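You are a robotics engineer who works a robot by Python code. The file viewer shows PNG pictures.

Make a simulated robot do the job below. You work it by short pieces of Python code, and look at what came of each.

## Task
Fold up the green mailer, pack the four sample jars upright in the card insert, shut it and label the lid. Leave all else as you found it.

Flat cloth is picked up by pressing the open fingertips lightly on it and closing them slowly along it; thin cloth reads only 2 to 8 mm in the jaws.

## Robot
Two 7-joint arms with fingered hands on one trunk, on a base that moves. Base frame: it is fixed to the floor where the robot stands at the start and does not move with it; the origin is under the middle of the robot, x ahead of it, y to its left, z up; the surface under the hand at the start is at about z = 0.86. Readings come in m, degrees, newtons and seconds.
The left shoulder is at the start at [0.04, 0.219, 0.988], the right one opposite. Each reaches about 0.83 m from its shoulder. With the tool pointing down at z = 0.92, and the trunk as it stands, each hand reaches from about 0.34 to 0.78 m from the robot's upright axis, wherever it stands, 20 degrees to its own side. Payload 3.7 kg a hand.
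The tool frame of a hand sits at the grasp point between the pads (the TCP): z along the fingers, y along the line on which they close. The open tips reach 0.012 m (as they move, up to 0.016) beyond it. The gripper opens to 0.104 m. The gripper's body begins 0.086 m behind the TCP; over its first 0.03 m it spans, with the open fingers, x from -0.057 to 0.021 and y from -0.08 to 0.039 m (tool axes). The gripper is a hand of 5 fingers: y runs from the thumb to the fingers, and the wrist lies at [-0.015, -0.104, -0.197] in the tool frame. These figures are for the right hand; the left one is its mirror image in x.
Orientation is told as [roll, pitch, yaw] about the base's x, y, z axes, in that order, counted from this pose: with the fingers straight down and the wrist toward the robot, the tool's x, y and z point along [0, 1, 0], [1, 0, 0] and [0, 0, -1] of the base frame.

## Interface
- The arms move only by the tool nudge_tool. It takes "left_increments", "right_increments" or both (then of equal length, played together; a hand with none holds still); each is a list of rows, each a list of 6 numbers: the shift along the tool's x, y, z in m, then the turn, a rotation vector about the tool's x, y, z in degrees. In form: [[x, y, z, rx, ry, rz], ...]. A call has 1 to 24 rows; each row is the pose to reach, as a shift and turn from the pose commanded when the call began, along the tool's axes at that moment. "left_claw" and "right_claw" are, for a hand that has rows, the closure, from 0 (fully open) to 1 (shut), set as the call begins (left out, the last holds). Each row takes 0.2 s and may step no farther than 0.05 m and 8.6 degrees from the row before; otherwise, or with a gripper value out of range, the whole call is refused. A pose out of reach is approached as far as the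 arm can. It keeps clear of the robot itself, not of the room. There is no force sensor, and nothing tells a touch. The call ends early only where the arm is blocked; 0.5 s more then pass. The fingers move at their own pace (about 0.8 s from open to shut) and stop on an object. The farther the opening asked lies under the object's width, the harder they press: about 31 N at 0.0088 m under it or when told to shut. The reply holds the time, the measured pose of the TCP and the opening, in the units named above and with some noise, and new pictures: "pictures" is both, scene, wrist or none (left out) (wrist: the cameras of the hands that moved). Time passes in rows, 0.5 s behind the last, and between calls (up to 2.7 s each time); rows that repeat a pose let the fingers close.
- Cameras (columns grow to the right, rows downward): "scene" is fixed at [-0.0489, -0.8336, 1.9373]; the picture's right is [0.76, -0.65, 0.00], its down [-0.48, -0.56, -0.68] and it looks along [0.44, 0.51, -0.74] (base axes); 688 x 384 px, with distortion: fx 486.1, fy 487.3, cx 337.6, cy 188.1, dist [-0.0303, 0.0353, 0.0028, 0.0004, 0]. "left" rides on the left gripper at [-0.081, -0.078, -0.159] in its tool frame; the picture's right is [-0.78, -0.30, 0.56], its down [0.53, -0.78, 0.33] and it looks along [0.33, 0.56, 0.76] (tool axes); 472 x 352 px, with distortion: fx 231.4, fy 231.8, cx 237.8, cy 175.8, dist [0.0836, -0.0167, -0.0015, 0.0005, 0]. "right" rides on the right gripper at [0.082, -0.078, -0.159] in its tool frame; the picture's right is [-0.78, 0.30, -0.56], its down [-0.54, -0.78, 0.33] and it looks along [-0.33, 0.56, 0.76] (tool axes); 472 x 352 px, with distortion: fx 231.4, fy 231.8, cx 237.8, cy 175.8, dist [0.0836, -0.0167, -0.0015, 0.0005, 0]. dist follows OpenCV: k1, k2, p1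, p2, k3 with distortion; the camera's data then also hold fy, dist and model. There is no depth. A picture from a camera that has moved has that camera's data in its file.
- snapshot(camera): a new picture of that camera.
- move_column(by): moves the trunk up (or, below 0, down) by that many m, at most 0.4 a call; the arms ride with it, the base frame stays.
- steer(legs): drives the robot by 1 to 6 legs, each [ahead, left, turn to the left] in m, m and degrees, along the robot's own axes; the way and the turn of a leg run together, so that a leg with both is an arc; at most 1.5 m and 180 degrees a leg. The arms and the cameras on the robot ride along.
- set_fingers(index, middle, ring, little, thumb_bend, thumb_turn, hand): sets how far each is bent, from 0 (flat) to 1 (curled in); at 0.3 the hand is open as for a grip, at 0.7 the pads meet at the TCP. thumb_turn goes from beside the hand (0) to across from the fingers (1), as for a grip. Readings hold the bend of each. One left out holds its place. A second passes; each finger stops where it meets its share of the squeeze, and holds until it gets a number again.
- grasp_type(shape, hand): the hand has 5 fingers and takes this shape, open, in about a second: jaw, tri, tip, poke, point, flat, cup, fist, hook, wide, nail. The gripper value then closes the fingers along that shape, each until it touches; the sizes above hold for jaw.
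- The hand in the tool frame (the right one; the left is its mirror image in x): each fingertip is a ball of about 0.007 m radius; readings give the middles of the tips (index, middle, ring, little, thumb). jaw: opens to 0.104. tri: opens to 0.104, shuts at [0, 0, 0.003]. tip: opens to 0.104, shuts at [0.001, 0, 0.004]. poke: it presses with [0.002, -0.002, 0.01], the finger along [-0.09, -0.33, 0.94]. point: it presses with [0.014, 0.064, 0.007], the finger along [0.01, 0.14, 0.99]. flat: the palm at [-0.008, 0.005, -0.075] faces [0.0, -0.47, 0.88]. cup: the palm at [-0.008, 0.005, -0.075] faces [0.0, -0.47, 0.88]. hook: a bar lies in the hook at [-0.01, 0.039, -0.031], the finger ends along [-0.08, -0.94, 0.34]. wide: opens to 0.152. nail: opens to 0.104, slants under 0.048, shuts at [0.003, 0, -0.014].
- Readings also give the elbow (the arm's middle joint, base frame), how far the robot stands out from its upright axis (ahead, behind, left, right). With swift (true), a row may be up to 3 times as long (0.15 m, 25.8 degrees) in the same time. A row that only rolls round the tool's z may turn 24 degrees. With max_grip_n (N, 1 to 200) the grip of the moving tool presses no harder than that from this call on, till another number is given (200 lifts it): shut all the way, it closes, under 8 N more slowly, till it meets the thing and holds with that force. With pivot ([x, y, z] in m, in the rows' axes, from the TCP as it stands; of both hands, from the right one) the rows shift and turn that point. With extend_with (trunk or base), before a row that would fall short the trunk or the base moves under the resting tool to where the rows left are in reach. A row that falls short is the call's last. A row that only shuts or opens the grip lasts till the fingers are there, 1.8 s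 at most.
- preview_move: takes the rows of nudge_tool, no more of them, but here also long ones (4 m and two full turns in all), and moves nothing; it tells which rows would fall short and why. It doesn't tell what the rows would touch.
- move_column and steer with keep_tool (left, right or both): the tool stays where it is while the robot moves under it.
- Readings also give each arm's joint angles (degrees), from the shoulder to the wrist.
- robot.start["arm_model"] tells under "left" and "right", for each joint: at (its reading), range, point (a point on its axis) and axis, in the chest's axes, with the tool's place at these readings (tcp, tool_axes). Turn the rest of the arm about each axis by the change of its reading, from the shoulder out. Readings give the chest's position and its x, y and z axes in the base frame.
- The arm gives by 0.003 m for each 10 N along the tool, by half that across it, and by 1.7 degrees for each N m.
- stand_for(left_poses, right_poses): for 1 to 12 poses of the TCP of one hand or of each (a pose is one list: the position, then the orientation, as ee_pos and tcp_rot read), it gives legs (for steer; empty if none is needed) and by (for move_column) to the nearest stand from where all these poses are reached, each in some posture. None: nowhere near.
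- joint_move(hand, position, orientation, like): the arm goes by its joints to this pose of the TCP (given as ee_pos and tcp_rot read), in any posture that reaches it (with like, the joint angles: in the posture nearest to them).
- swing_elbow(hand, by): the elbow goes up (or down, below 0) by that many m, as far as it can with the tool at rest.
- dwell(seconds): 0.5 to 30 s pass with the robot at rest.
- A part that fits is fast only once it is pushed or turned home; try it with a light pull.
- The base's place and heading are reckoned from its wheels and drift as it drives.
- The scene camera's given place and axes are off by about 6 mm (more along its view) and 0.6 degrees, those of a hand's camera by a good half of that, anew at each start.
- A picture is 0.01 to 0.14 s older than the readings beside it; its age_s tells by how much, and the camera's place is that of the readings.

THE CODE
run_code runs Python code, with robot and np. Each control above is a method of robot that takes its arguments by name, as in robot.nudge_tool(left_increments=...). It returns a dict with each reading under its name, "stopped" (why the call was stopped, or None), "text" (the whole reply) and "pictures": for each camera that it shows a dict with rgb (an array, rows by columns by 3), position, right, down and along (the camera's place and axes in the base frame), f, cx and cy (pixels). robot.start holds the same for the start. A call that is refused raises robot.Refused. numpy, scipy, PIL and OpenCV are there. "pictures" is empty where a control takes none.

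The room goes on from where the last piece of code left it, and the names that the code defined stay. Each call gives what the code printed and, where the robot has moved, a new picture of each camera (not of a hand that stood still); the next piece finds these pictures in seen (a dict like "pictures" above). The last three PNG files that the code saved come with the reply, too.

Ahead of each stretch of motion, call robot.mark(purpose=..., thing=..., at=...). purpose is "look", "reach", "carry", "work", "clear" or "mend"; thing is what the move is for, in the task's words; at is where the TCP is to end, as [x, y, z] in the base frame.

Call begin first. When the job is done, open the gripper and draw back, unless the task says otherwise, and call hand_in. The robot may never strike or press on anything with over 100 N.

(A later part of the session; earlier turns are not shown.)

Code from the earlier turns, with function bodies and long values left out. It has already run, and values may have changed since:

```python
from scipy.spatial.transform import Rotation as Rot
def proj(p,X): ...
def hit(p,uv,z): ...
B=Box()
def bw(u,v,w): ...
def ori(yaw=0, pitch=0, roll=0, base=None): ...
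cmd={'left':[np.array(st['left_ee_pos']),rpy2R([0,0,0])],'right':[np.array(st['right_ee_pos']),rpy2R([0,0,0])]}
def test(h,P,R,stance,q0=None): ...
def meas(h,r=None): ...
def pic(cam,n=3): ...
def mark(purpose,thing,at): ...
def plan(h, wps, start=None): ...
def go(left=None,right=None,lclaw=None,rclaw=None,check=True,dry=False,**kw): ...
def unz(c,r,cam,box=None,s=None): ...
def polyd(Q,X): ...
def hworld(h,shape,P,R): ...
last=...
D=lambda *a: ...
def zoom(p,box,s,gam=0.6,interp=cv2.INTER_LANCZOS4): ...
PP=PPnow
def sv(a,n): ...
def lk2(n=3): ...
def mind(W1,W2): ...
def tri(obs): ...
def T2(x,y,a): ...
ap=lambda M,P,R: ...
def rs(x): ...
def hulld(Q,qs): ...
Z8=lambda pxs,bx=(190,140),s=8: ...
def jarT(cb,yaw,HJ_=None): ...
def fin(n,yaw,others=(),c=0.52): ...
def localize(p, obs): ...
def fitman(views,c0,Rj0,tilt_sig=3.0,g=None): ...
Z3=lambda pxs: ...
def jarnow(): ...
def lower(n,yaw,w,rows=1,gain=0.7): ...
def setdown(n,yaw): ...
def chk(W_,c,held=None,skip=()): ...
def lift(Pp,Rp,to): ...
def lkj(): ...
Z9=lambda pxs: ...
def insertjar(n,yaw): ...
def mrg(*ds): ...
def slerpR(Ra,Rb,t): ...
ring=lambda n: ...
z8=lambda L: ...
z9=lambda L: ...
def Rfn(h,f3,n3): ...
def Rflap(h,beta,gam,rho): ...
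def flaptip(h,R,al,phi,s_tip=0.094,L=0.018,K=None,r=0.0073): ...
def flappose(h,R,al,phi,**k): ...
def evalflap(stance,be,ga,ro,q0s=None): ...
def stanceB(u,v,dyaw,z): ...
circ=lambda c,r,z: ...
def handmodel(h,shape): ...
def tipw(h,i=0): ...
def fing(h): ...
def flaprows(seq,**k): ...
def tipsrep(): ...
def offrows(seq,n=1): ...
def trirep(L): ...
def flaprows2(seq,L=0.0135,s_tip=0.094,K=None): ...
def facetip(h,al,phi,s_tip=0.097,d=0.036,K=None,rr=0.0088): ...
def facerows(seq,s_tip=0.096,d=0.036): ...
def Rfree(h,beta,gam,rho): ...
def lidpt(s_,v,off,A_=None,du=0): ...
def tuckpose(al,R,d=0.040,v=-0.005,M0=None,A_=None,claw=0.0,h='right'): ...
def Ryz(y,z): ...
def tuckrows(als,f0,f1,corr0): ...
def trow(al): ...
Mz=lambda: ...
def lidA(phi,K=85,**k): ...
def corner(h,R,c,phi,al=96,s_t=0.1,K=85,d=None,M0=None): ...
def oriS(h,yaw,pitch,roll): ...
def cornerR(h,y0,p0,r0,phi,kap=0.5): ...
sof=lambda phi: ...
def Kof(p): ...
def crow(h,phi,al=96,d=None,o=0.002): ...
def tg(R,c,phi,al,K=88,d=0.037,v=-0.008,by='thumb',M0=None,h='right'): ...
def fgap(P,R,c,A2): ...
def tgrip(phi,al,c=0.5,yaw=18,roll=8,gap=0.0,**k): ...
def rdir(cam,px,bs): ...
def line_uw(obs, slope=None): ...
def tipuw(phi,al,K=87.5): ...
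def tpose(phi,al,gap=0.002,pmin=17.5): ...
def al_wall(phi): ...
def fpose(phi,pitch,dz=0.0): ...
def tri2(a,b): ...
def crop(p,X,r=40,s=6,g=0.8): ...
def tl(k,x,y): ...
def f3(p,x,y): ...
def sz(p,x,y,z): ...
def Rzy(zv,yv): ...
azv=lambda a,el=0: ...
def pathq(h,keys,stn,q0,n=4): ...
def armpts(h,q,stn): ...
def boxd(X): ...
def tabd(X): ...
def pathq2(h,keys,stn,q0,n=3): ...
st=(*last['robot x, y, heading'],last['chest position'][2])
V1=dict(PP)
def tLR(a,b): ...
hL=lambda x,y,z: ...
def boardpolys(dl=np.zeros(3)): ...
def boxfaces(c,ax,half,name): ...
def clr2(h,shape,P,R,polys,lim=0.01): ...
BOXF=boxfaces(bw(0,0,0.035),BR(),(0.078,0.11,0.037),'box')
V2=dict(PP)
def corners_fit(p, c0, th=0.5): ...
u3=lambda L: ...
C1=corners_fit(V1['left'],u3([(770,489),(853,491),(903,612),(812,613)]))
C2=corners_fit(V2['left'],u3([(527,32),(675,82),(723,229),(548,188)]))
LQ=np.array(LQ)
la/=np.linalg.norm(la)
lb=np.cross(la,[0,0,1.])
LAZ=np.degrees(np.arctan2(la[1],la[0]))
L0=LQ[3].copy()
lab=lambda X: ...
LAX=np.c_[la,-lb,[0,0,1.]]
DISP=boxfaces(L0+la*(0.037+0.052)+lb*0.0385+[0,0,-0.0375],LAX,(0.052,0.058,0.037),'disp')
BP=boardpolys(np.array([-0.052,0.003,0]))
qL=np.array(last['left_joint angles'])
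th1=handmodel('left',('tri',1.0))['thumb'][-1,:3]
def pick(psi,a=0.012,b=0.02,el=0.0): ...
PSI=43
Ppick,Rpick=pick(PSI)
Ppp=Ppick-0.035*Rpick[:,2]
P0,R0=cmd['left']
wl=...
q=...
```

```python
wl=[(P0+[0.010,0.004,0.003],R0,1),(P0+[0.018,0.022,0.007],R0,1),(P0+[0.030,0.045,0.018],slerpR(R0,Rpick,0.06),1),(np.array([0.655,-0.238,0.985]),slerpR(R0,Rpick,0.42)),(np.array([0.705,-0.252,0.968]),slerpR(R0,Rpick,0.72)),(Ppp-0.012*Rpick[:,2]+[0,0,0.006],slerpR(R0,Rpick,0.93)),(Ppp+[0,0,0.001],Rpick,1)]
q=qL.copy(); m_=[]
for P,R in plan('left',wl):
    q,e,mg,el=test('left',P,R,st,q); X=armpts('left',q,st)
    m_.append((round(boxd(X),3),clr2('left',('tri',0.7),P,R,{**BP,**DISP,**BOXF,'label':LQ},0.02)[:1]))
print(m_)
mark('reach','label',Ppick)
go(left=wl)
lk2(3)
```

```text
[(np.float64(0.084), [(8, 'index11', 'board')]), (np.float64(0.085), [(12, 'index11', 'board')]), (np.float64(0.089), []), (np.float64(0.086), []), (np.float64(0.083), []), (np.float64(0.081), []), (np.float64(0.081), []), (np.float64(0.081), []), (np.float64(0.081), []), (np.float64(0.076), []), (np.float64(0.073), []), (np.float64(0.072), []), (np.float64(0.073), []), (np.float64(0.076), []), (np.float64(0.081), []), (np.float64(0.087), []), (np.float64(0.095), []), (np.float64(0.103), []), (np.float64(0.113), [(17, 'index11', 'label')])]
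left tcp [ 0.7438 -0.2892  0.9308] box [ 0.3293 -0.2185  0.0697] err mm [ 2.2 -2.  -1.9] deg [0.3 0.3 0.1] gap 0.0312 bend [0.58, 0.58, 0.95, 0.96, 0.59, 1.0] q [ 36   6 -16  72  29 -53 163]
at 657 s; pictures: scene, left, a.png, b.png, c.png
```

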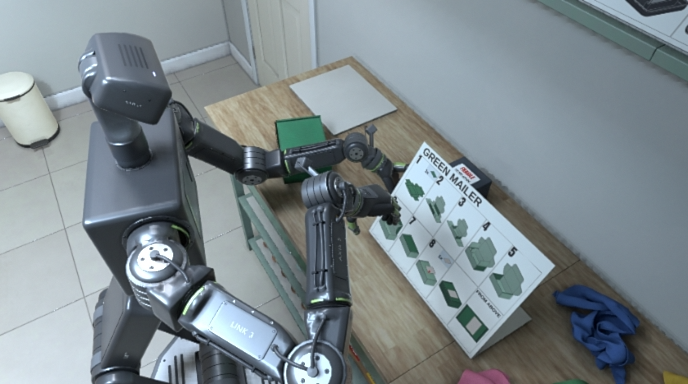

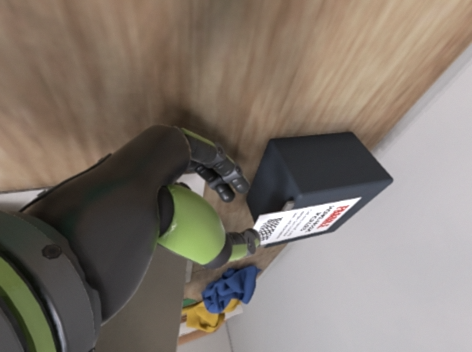

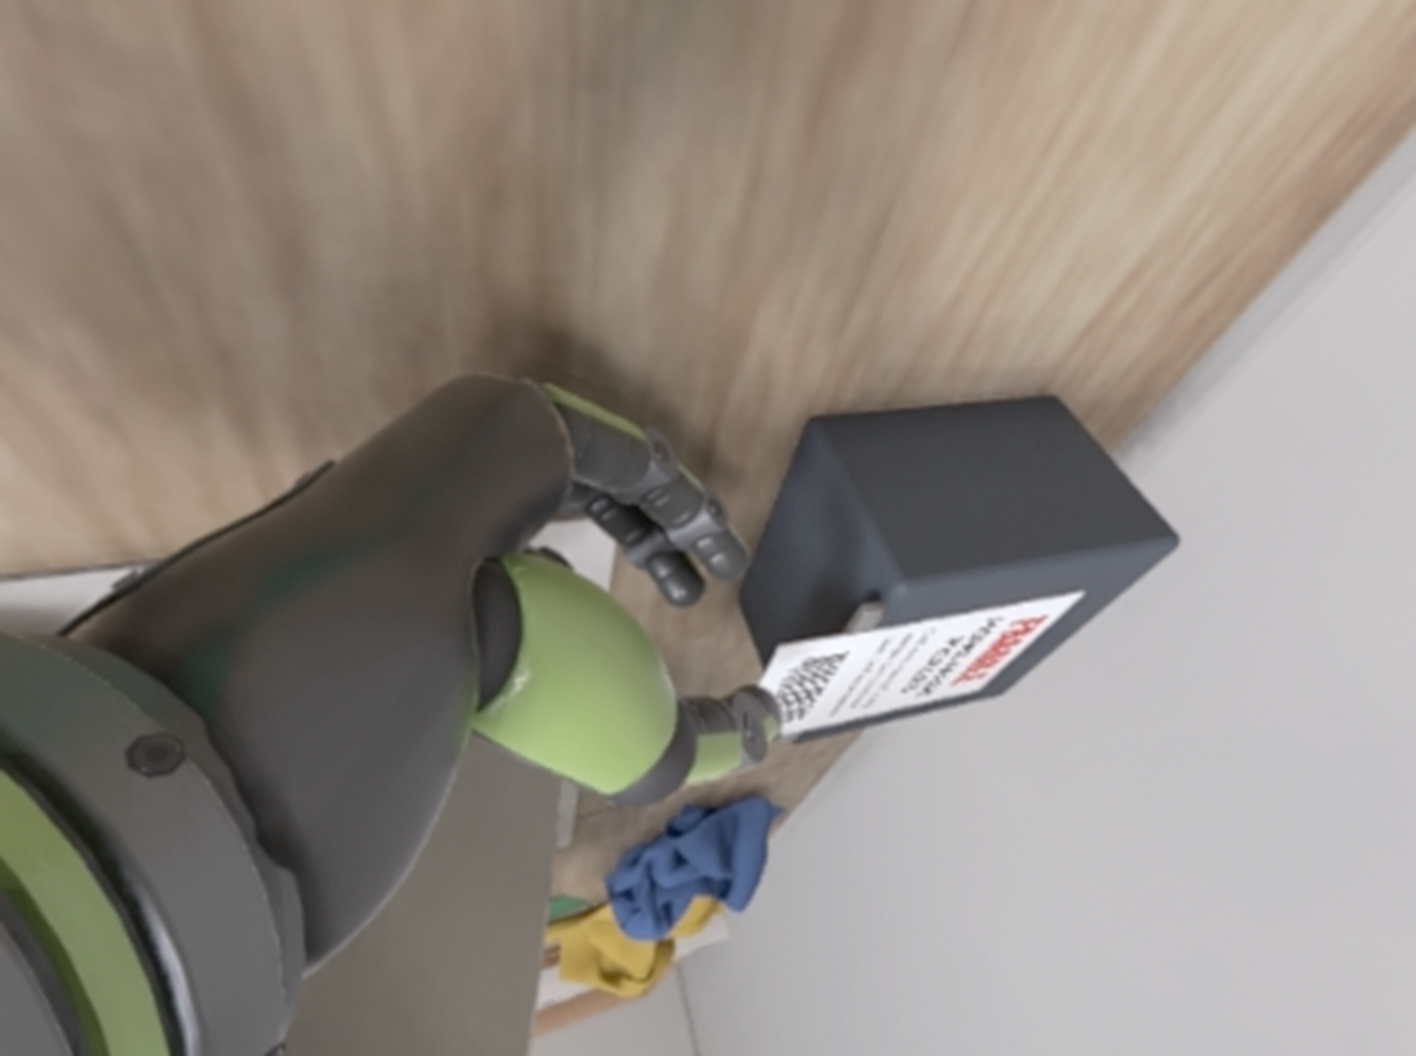

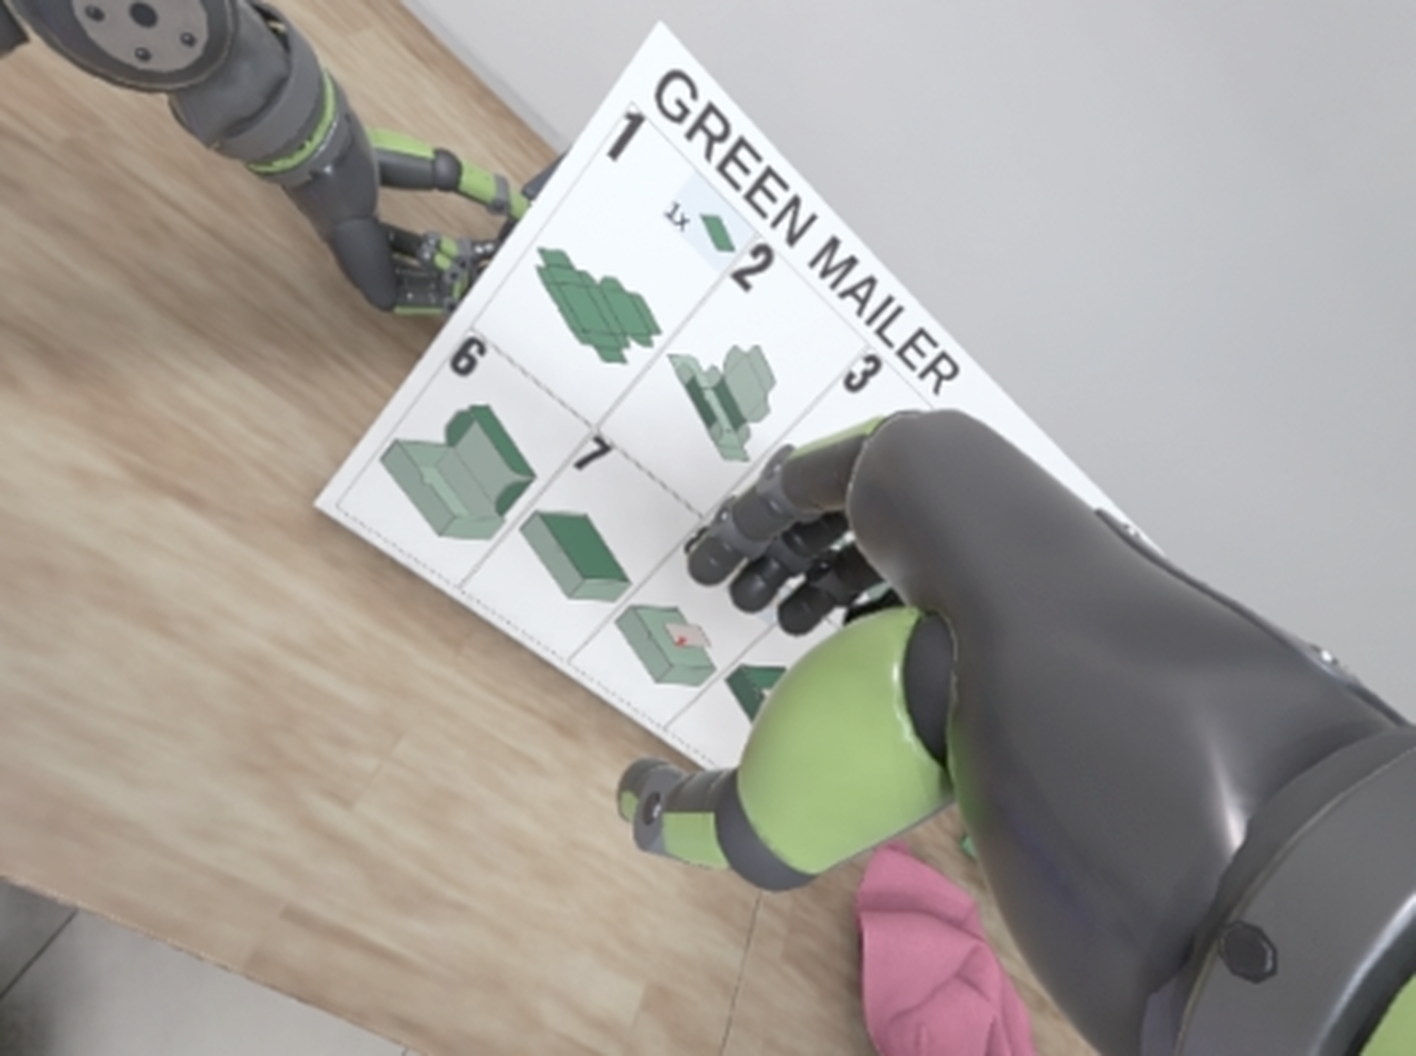

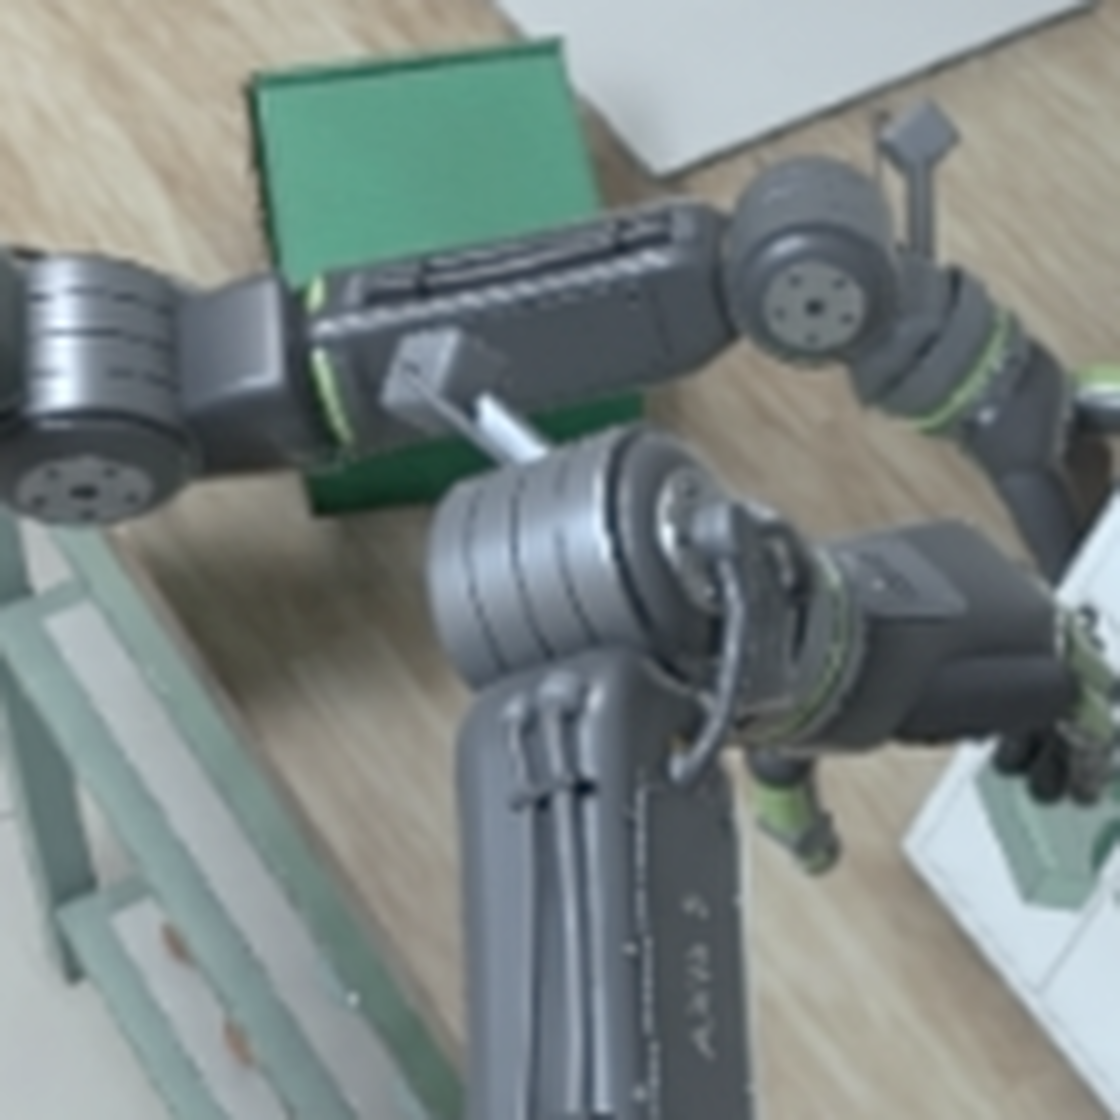

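```python
V3=dict(PP)
sv(zoom(PP['left'],(235,170,385,270),9,0.9),'a.png')
print((np.array([proj(PP['left'],X) for X in LQ]).reshape(-1,2)+0.5)*3-0.5)
for i,n,px in ((0,'hl',(1084,591)),(1,'hr',(985,690)),(3,'bl',(778,646))):
    r_=tri([(V1['left'],C1[i]),(V2['left'],C2[i]),(V3['left'],unz(*px,'left'))]); print(n,r_[0].round(4),lab(r_[0]).round(4),r_[1])
print([lab(tipw('left',i)).round(4) for i in (0,1,4)])
print([((np.ravel(proj(PP['left'],tipw('left',i)))+0.5)*3-0.5).round() for i in (0,1,4)])
print(last['left_ee_pos'],cmd['left'][0].round(4))
```

```text
[[1087.85395176  583.88090814]
 [ 978.4351873   686.49898335]
 [ 724.13799026  744.55525176]
 [ 775.84397659  639.94815409]]
hl [ 0.873  -0.3173  0.934 ] [ 0.1154 -0.0002  0.0018] [1.3, 0.5, 1.0]
hr [ 0.8608 -0.3929  0.9345] [0.1166 0.0764 0.0023] [0.8, 1.2, 1.8]
bl [ 0.7589 -0.2969  0.933 ] [-0.0006 -0.0003  0.0008] [0.8, 0.6, 1.0]
[array([-0.0082, -0.0084, -0.0237]), array([-0.02  ,  0.004 , -0.0247]), array([-0.0144, -0.0026,  0.0227])]
[array([732., 564.]), array([687., 590.]), array([759., 720.])]
[0.7438, -0.2892, 0.9308] [ 0.743  -0.2864  0.9327]
at 657 s; pictures: a.png
```

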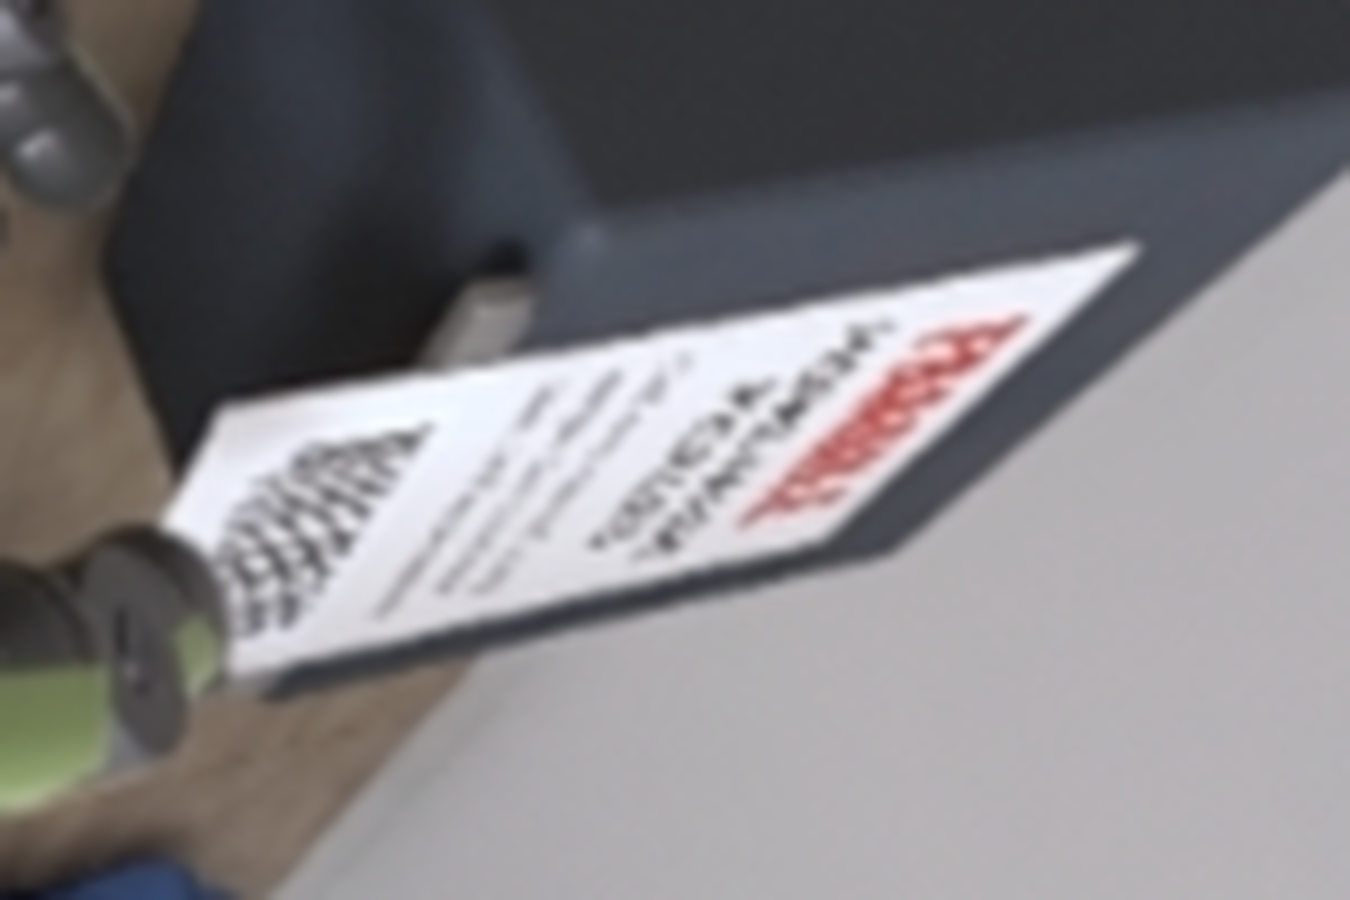

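```python
L0[2]=0.934
Ppick,Rpick=pick(PSI,a=0.0115,b=0.020); Ppick=Ppick+[0,0,0.0025]
go(left=[(Ppick,Rpick,3)])
print([lab(tipw('left',i)).round(4) for i in (0,1,4)])
pic('left',1) if False else None
```

```text
left tcp [ 0.7648 -0.3156  0.9352] box [ 0.3612 -0.2293  0.0741] err mm [ 1.8 -0.5 -0.8] deg [0.4 0.2 0.1] gap 0.0312 bend [0.58, 0.58, 0.95, 0.96, 0.59, 1.0] q [ 42   4 -18  61  29 -49 162]
[array([ 0.0171,  0.0139, -0.0211]), array([ 0.0053,  0.0263, -0.0221]), array([0.0108, 0.0197, 0.0253])]
at 658 s; pictures: scene, left
```

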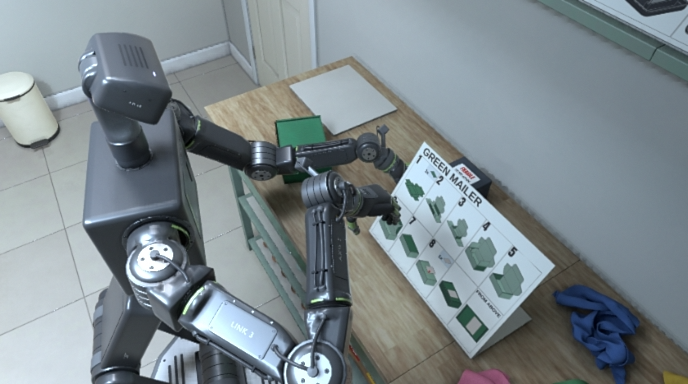

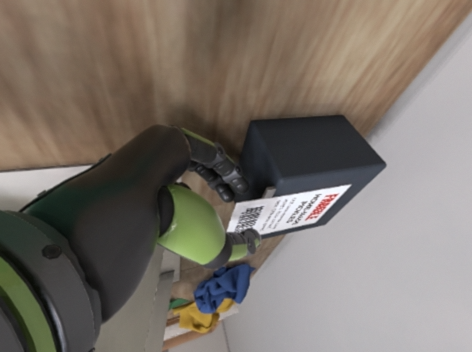

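```python
V4=dict(PP)
go(left=[(Ppick,Rpick,1)],lclaw=1.0,max_grip_n=10,check=False)
print([lab(tipw('left',i)).round(4) for i in (0,1,4)],last['left_fingertips'])
lk2(3)
sv(zoom(PP['left'],(200,150,380,280),7,0.9),'a.png')
```

```text
left tcp [ 0.7644 -0.3156  0.9352] box [ 0.3609 -0.2296  0.0741] err mm [ 1.4 -0.7 -0.8] deg [0.4 0.2 0.1] gap 0.0 bend [0.7, 0.7, 0.96, 0.97, 0.7, 1.0] q [ 42   4 -18  61  29 -49 162]
[array([ 0.0154,  0.0135, -0.0051]), array([ 0.0055,  0.0255, -0.0042]), array([0.0103, 0.0189, 0.0073])] [[-0.0076, 0.0063, 0.0029], [0.008, 0.0053, 0.0038], [0.0255, -0.0074, -0.0573], [0.0367, -0.0077, -0.0638], [-0.0002, -0.0061, 0.0028]]
at 660 s; pictures: scene, left, b.png, c.png, a.png
```

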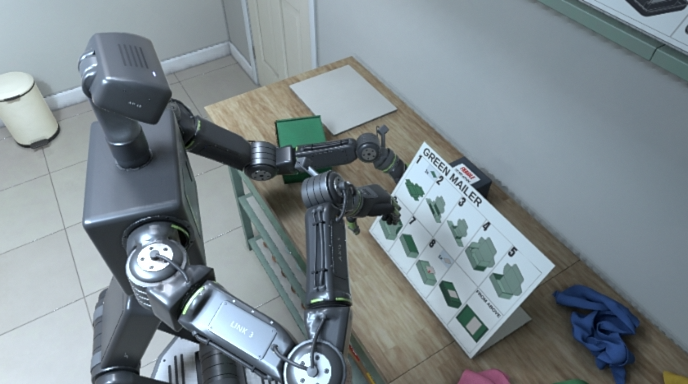

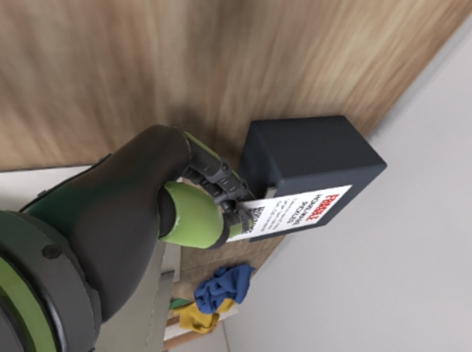

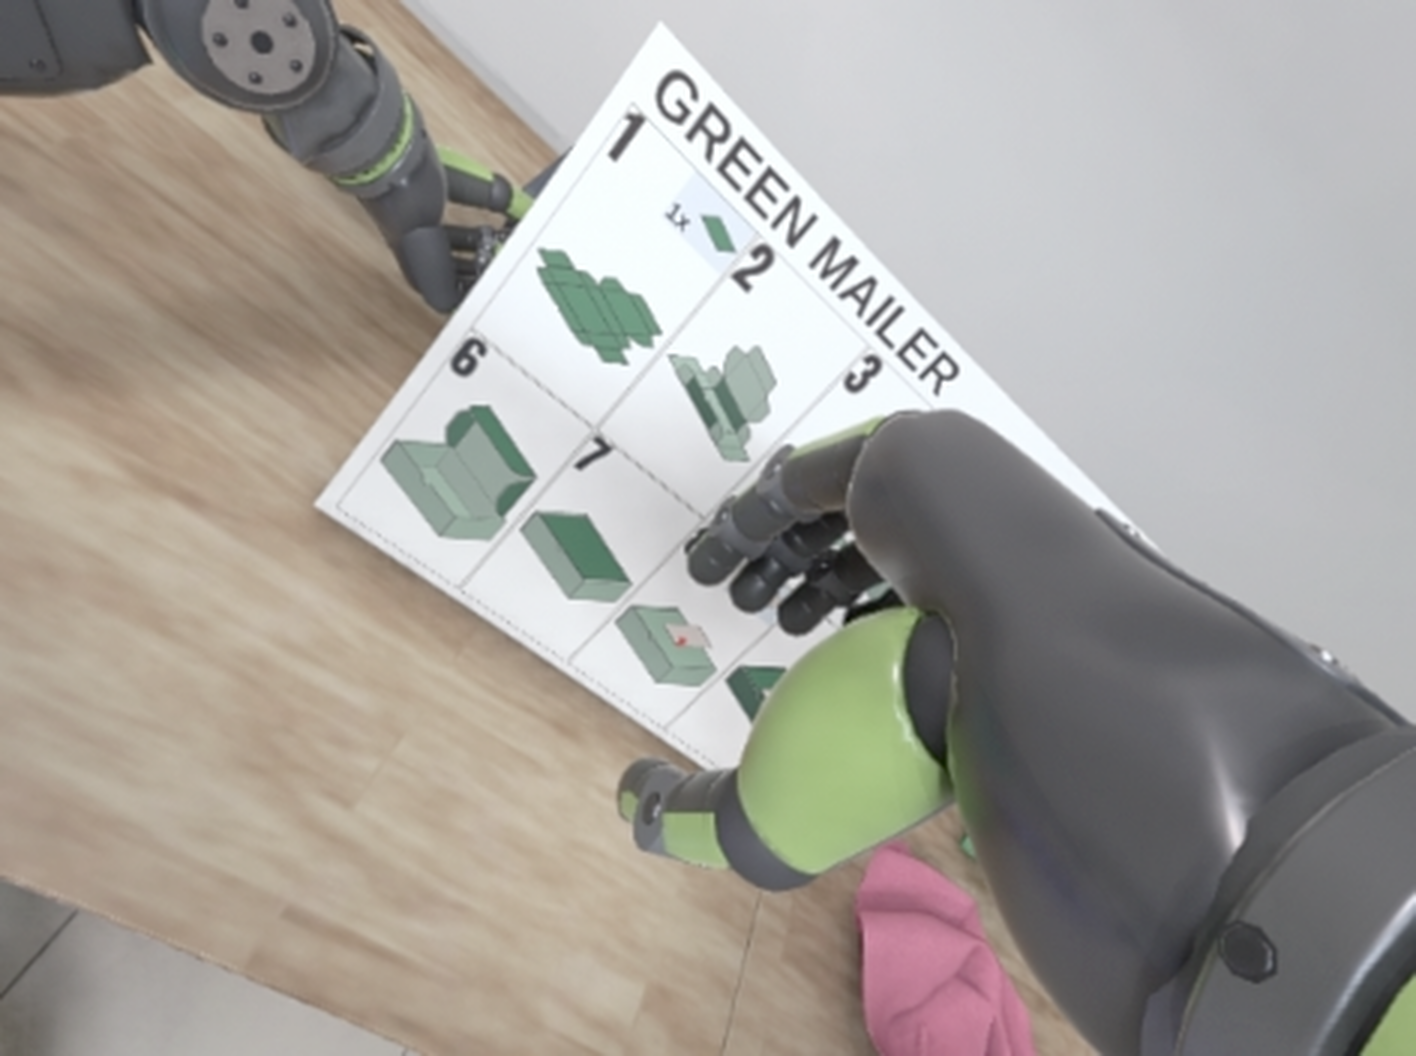

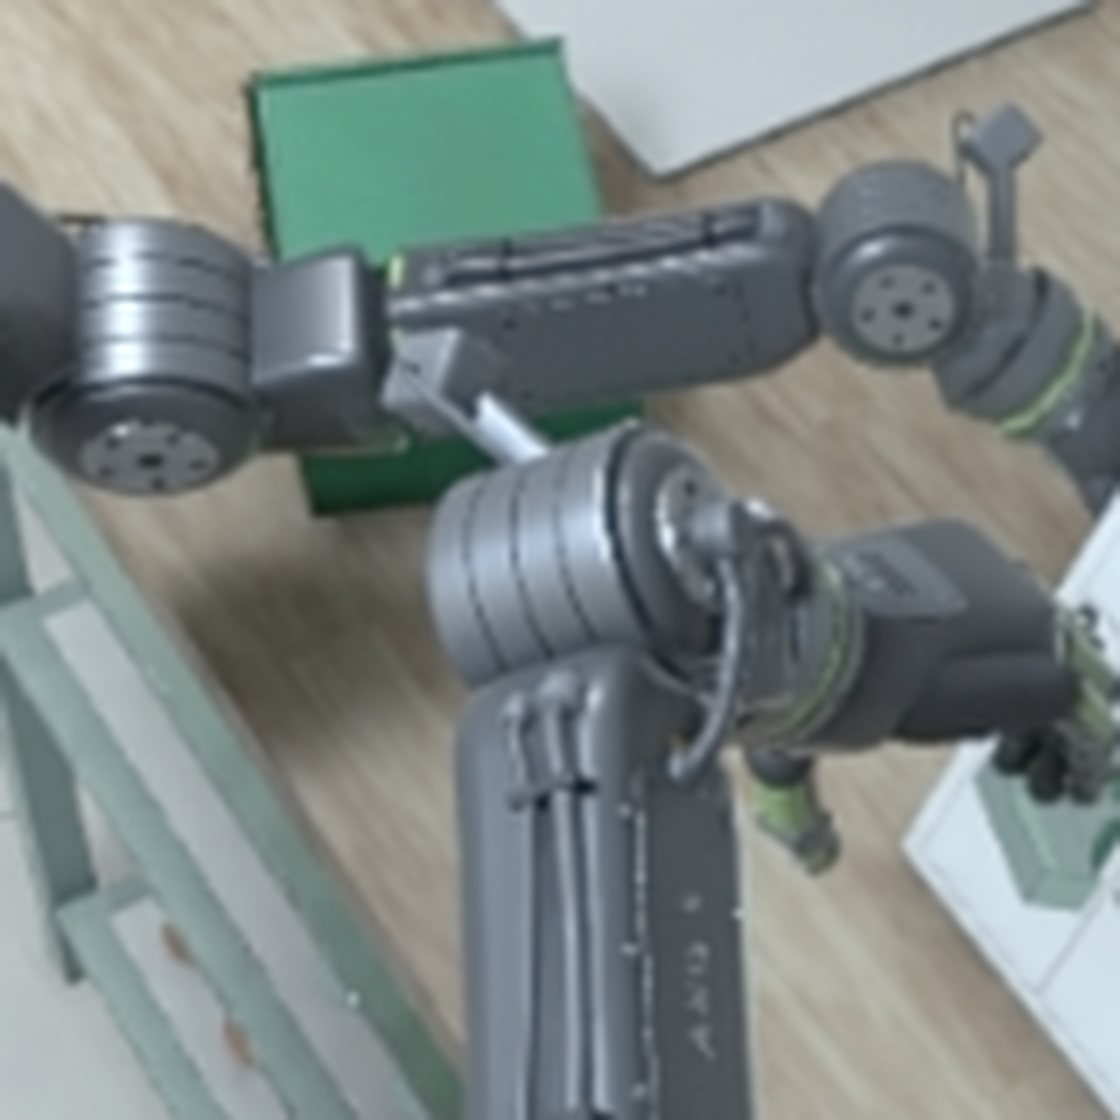

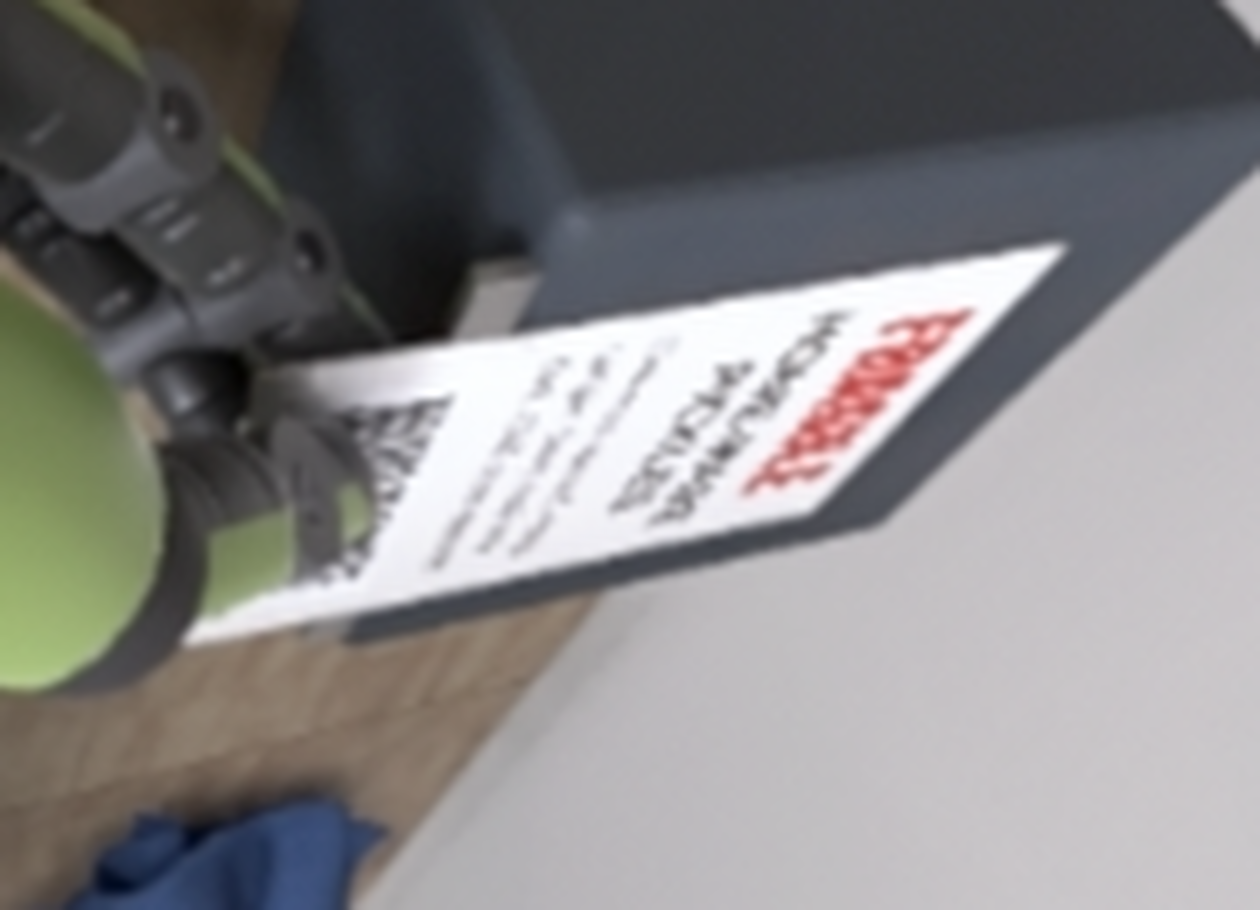

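```python
V5=dict(PP); Pg,Rg=meas('left')
P1=Ppick-0.012*la+[0,0,0.016]
mark('carry','label',P1)
go(left=[(P1,Rpick,4)])
print([lab(tipw('left',i)).round(4) for i in (0,1,4)],last['left_fingertips'])
lk2(3)
sv(zoom(PP['left'],(200,130,400,280),6.5,0.9),'a.png')
sv(zoom(PP['scene'],(360,115,570,370),5,1.0),'c.png')
```

```text
left tcp [ 0.7516 -0.3139  0.9509] box [ 0.3492 -0.2351  0.0898] err mm [ 0.8 -1.6 -1.1] deg [ 0.2  0.2 -0. ] gap 0.0 bend [0.7, 0.71, 1.0, 1.0, 0.7, 1.0] q [ 40   4 -18  67  27 -54 165]
[array([0.0042, 0.0139, 0.0112]), array([-0.0072,  0.0261,  0.012 ]), array([-0.0029,  0.0204,  0.0216])] [[-0.0088, 0.0057, 0.004], [0.0078, 0.0049, 0.004], [0.025, -0.0048, -0.066], [0.0364, -0.0068, -0.0704], [0.0007, -0.0047, 0.0032]]
at 662 s; pictures: scene, left, b.png, a.png, c.png
```

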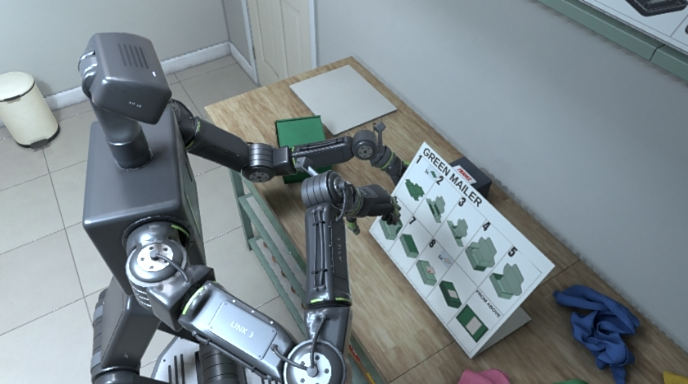

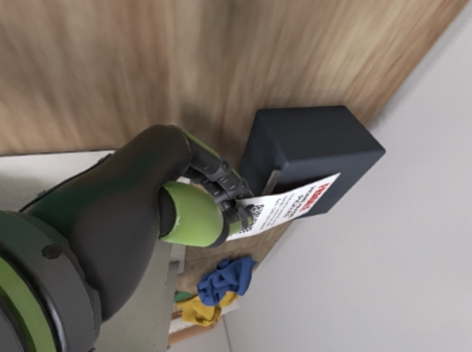

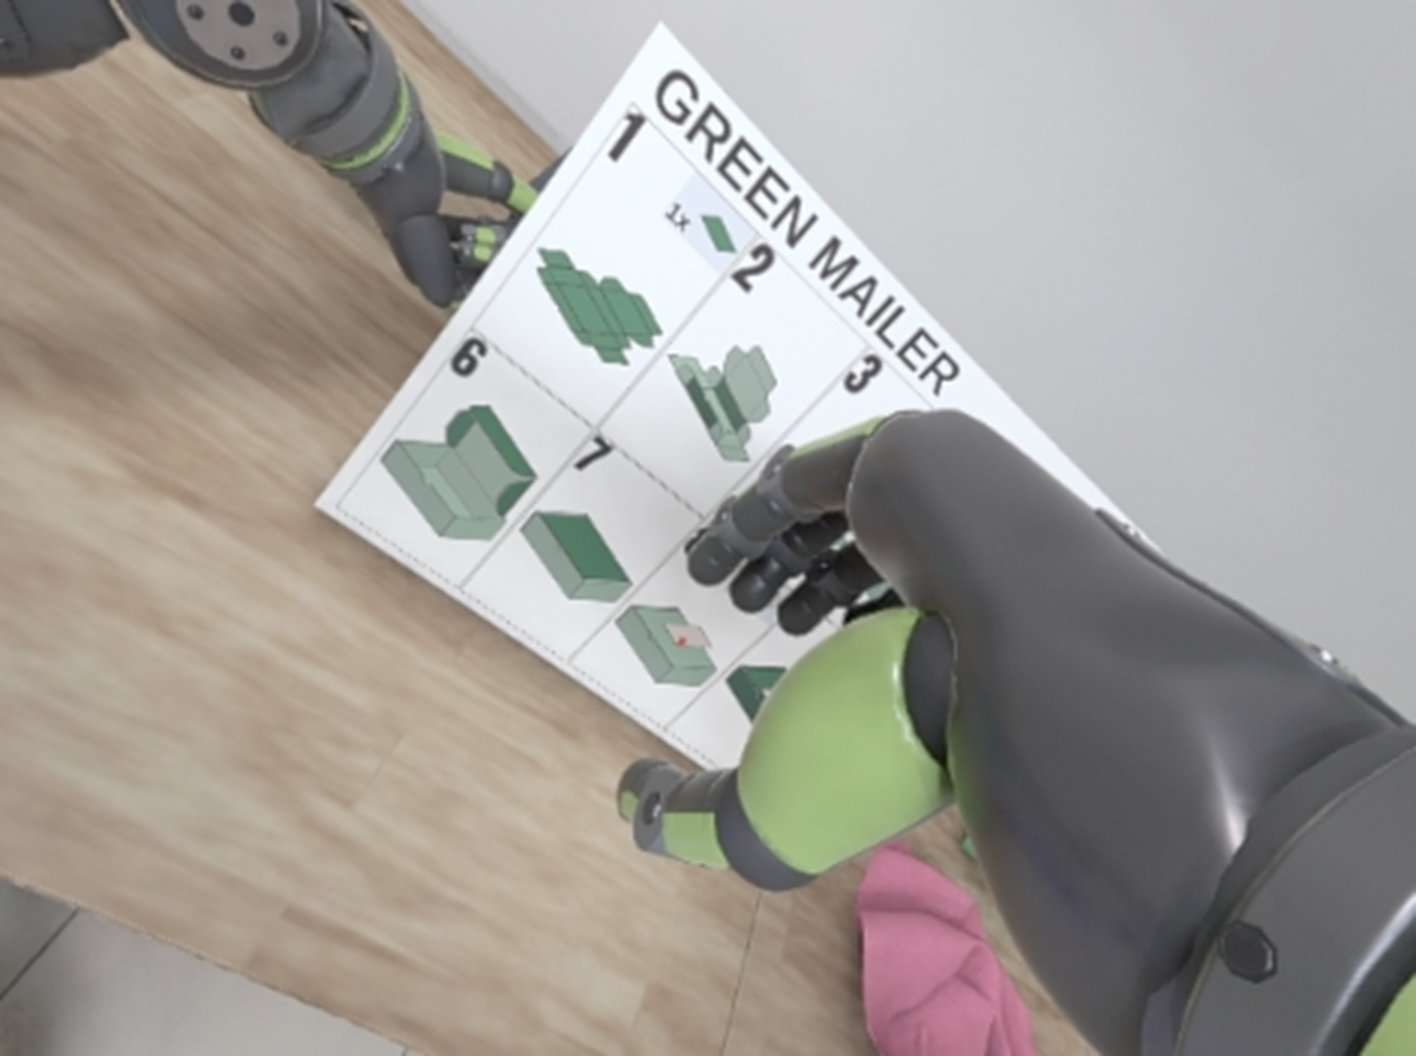

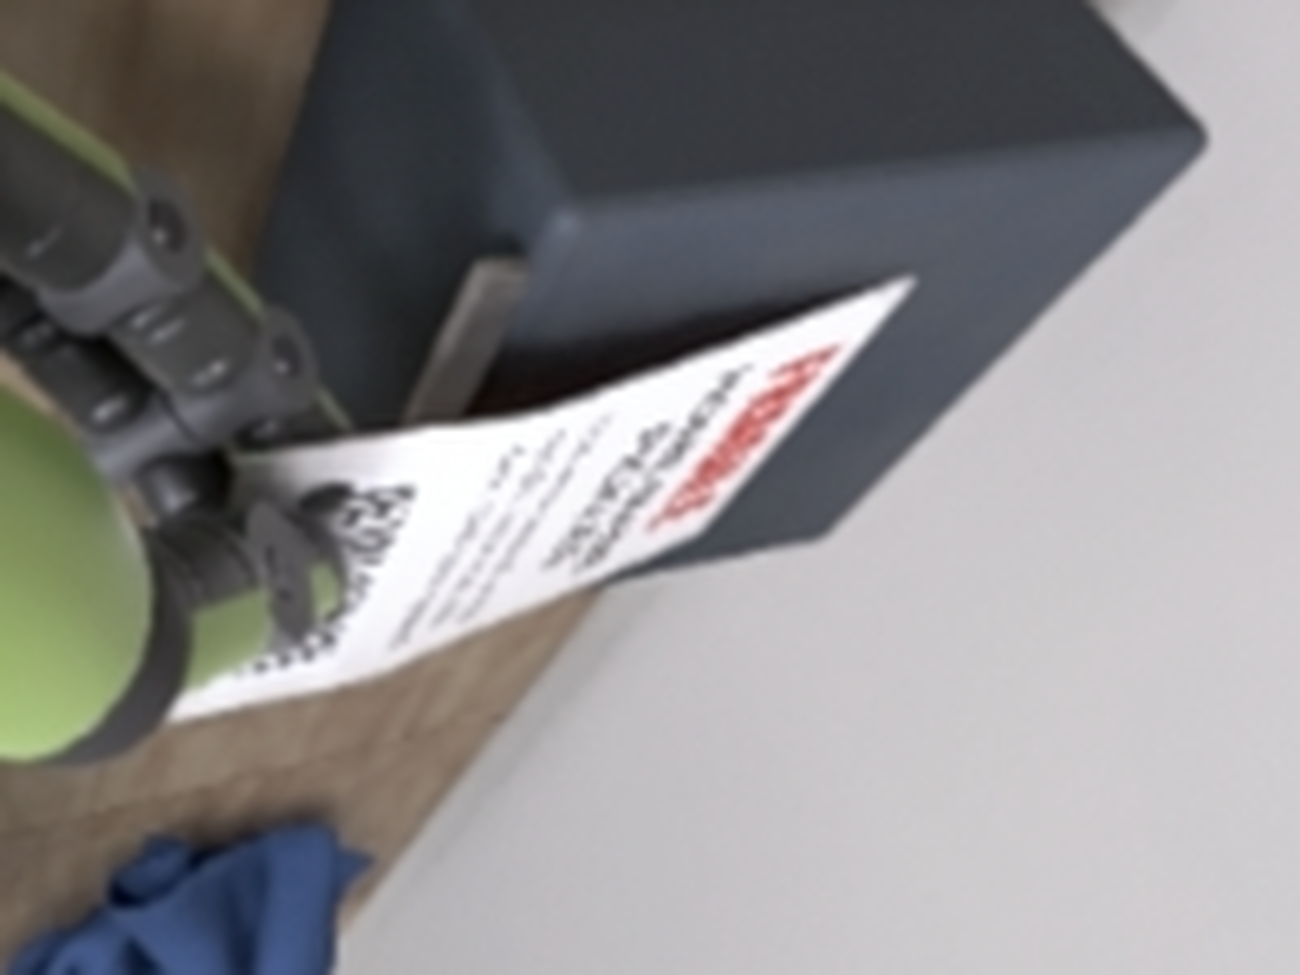

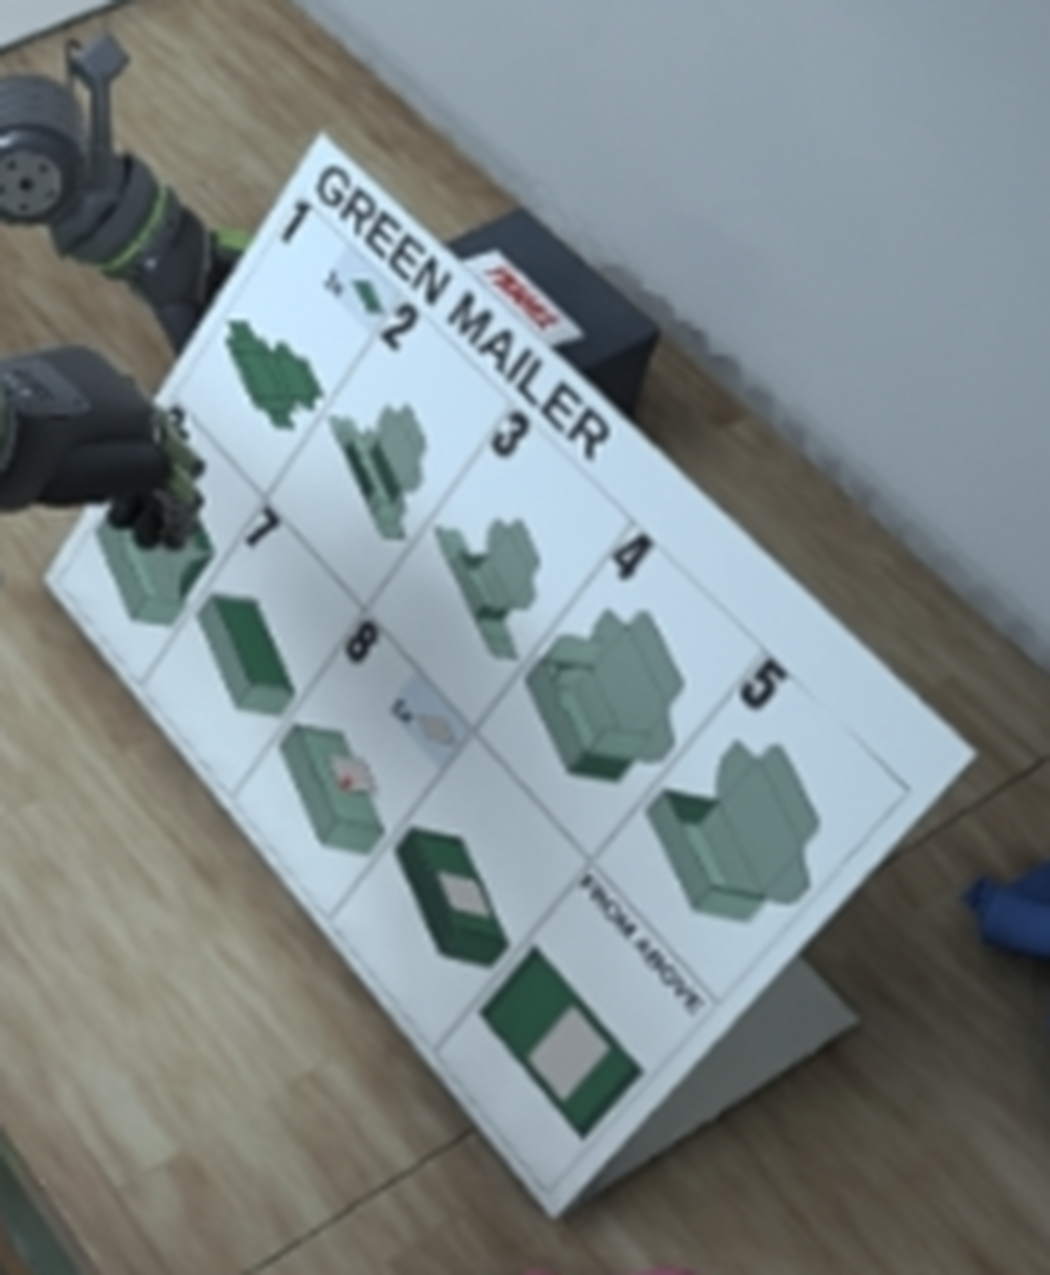

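```python
qL=np.array(last['left_joint angles']); qR=np.array(last['right_joint angles'])
def placeR(beta,psi=PSI): return Rot.from_rotvec(azv(B.yaw+90)*beta,degrees=True).as_matrix()@Rzy(azv(B.yaw-psi),(0,0,-1))
Pplace=bw(-0.042,0.004,0.115); Rplace=placeR(18)
for stn in [st,(0.06,-0.085,-10,1.228),(0.06,-0.085,0,1.228),(0.073,0,-10,1.228),(0.073,0,-15,1.228),(0.085,0.06,-15,1.228),(0.09,0.1,-20,1.228),(0.1,0.16,-25,1.228),(0.06,0.1,-15,1.228)]:
    T=T2(*stn[:3])@np.linalg.inv(T2(*st[:3])); P0,R0=ap(T,P1+[-0.03,0.08,0.07],Rpick)
    a=pathq2('left',[(P0,R0),(Pplace+[0,0,0.04],Rplace),(Pplace,Rplace),(Pplace+D(-0.06,0.06,0.04),Rplace)],stn,qL)
    P2,R2=ap(T,*cmd['right'])
    b=[pathq2('right',[(P2,R2),(bw(0.045,-0.04,0.085),ori(yw,-3,0))],stn,qR)[0][0] for yw in (20,50,80)]
    print(np.round(stn,3),P0.round(2),a[0],a[1],b,a[2][1])
```

```text
[  0.059  -0.085 -25.1     1.228] [ 0.72 -0.23  1.02] [15, 34, 21] [52, 156, 179] [-187, -113, -111] [-29, 59, 33, 108, 102, -79, 135]
[  0.06   -0.085 -10.      1.228] [ 0.74 -0.05  1.02] [19, 36, 39] [100, 156, 179] [3, 12, 15] [37, 72, -44, 100, 112, -66, 133]
[ 0.06  -0.085  0.     1.228] [0.72 0.06 1.02] [22, 36, 37] [129, 156, 179] [17, 26, 29] [56, 57, -62, 91, 110, -70, 132]
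[  0.073   0.    -10.      1.228] [0.75 0.03 1.02] [15, 20, 28] [100, 156, 179] [21, 28, 29] [48, 66, -58, 108, 103, -58, 148]
[  0.073   0.    -15.      1.228] [ 0.75 -0.03  1.02] [14, 20, 29] [87, 156, 179] [14, 21, 23] [37, 73, -49, 112, 105, -55, 148]
[  0.085   0.06  -15.      1.228] [0.76 0.03 1.02] [7, 8, 13] [86, 156, 179] [26, 27, 28] [25, 56, -29, 116, 86, -69, 162]
[  0.09    0.1   -20.      1.228] [0.76 0.01 1.02] [2, 3, 7] [78, 130, 160] [26, 27, 29] [13, 37, -7, 120, 71, -88, 164]
[  0.1     0.16  -25.      1.228] [0.76 0.01 1.02] [0, 2, 0] [70, 89, 109] [27, 28, 29] [11, 20, -1, 124, 57, -100, 165]
[  0.06    0.1   -15.      1.228] [0.74 0.07 1.02] [6, 7, 10] [106, 151, 177] [28, 29, 30] [26, 38, -21, 109, 75, -83, 161]
at 662 s; pictures: none, as the robot has not moved
```

```python
wl=[(P1+[-0.006,0.003,0.015],Rpick,2),(P1+[-0.014,0.015,0.042],Rpick,2),(P1+[-0.04,0.06,0.075],Rpick,3),(P1+[-0.075,0.11,0.09],Rpick,3)]
q=qL.copy()
for P,R in plan('left',wl):
    q,e,mg,el=test('left',P,R,st,q); X=armpts('left',q,st)
    print(P.round(3),clr2('left',('tri',1.0),P,R,{**BP,**BOXF},0.04)[:2],round(mg),round(boxd(X),3),round(min(polyd(BP['board'],X)),3))
mark('carry','label',wl[-1][0])
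go(left=wl)
print(last['left_fingertips'])
lk2(3)
sv(zoom(PP['scene'],(330,70,490,220),7,0.8),'c.png')
```

```text
[ 0.749 -0.311  0.96 ] [] 11 0.136 0.147
[ 0.746 -0.309  0.967] [] 11 0.138 0.15
[ 0.742 -0.303  0.981] [] 11 0.139 0.16
[ 0.738 -0.297  0.994] [] 11 0.139 0.17
[ 0.729 -0.282  1.005] [] 11 0.136 0.189
[ 0.72  -0.267  1.016] [] 12 0.133 0.209
[ 0.712 -0.252  1.027] [] 12 0.131 0.228
[ 0.7   -0.235  1.032] [] 13 0.129 0.248
[ 0.688 -0.219  1.037] [] 13 0.126 0.268
[ 0.677 -0.202  1.042] [] 14 0.123 0.289
left tcp [ 0.6761 -0.2064  1.0398] box [ 0.2275 -0.1855  0.1787] err mm [ 1.7 -3.9 -2.2] deg [0.3 0.2 0.2] gap 0.0 bend [0.7, 0.71, 1.0, 1.0, 0.7, 1.0] q [ 28  13  -9 107  30 -80 171]
[[-0.0088, 0.0057, 0.004], [0.0078, 0.0049, 0.004], [0.025, -0.0048, -0.066], [0.0364, -0.0068, -0.0704], [0.0007, -0.0047, 0.0032]]
at 664 s; pictures: scene, left, a.png, b.png, c.png
```

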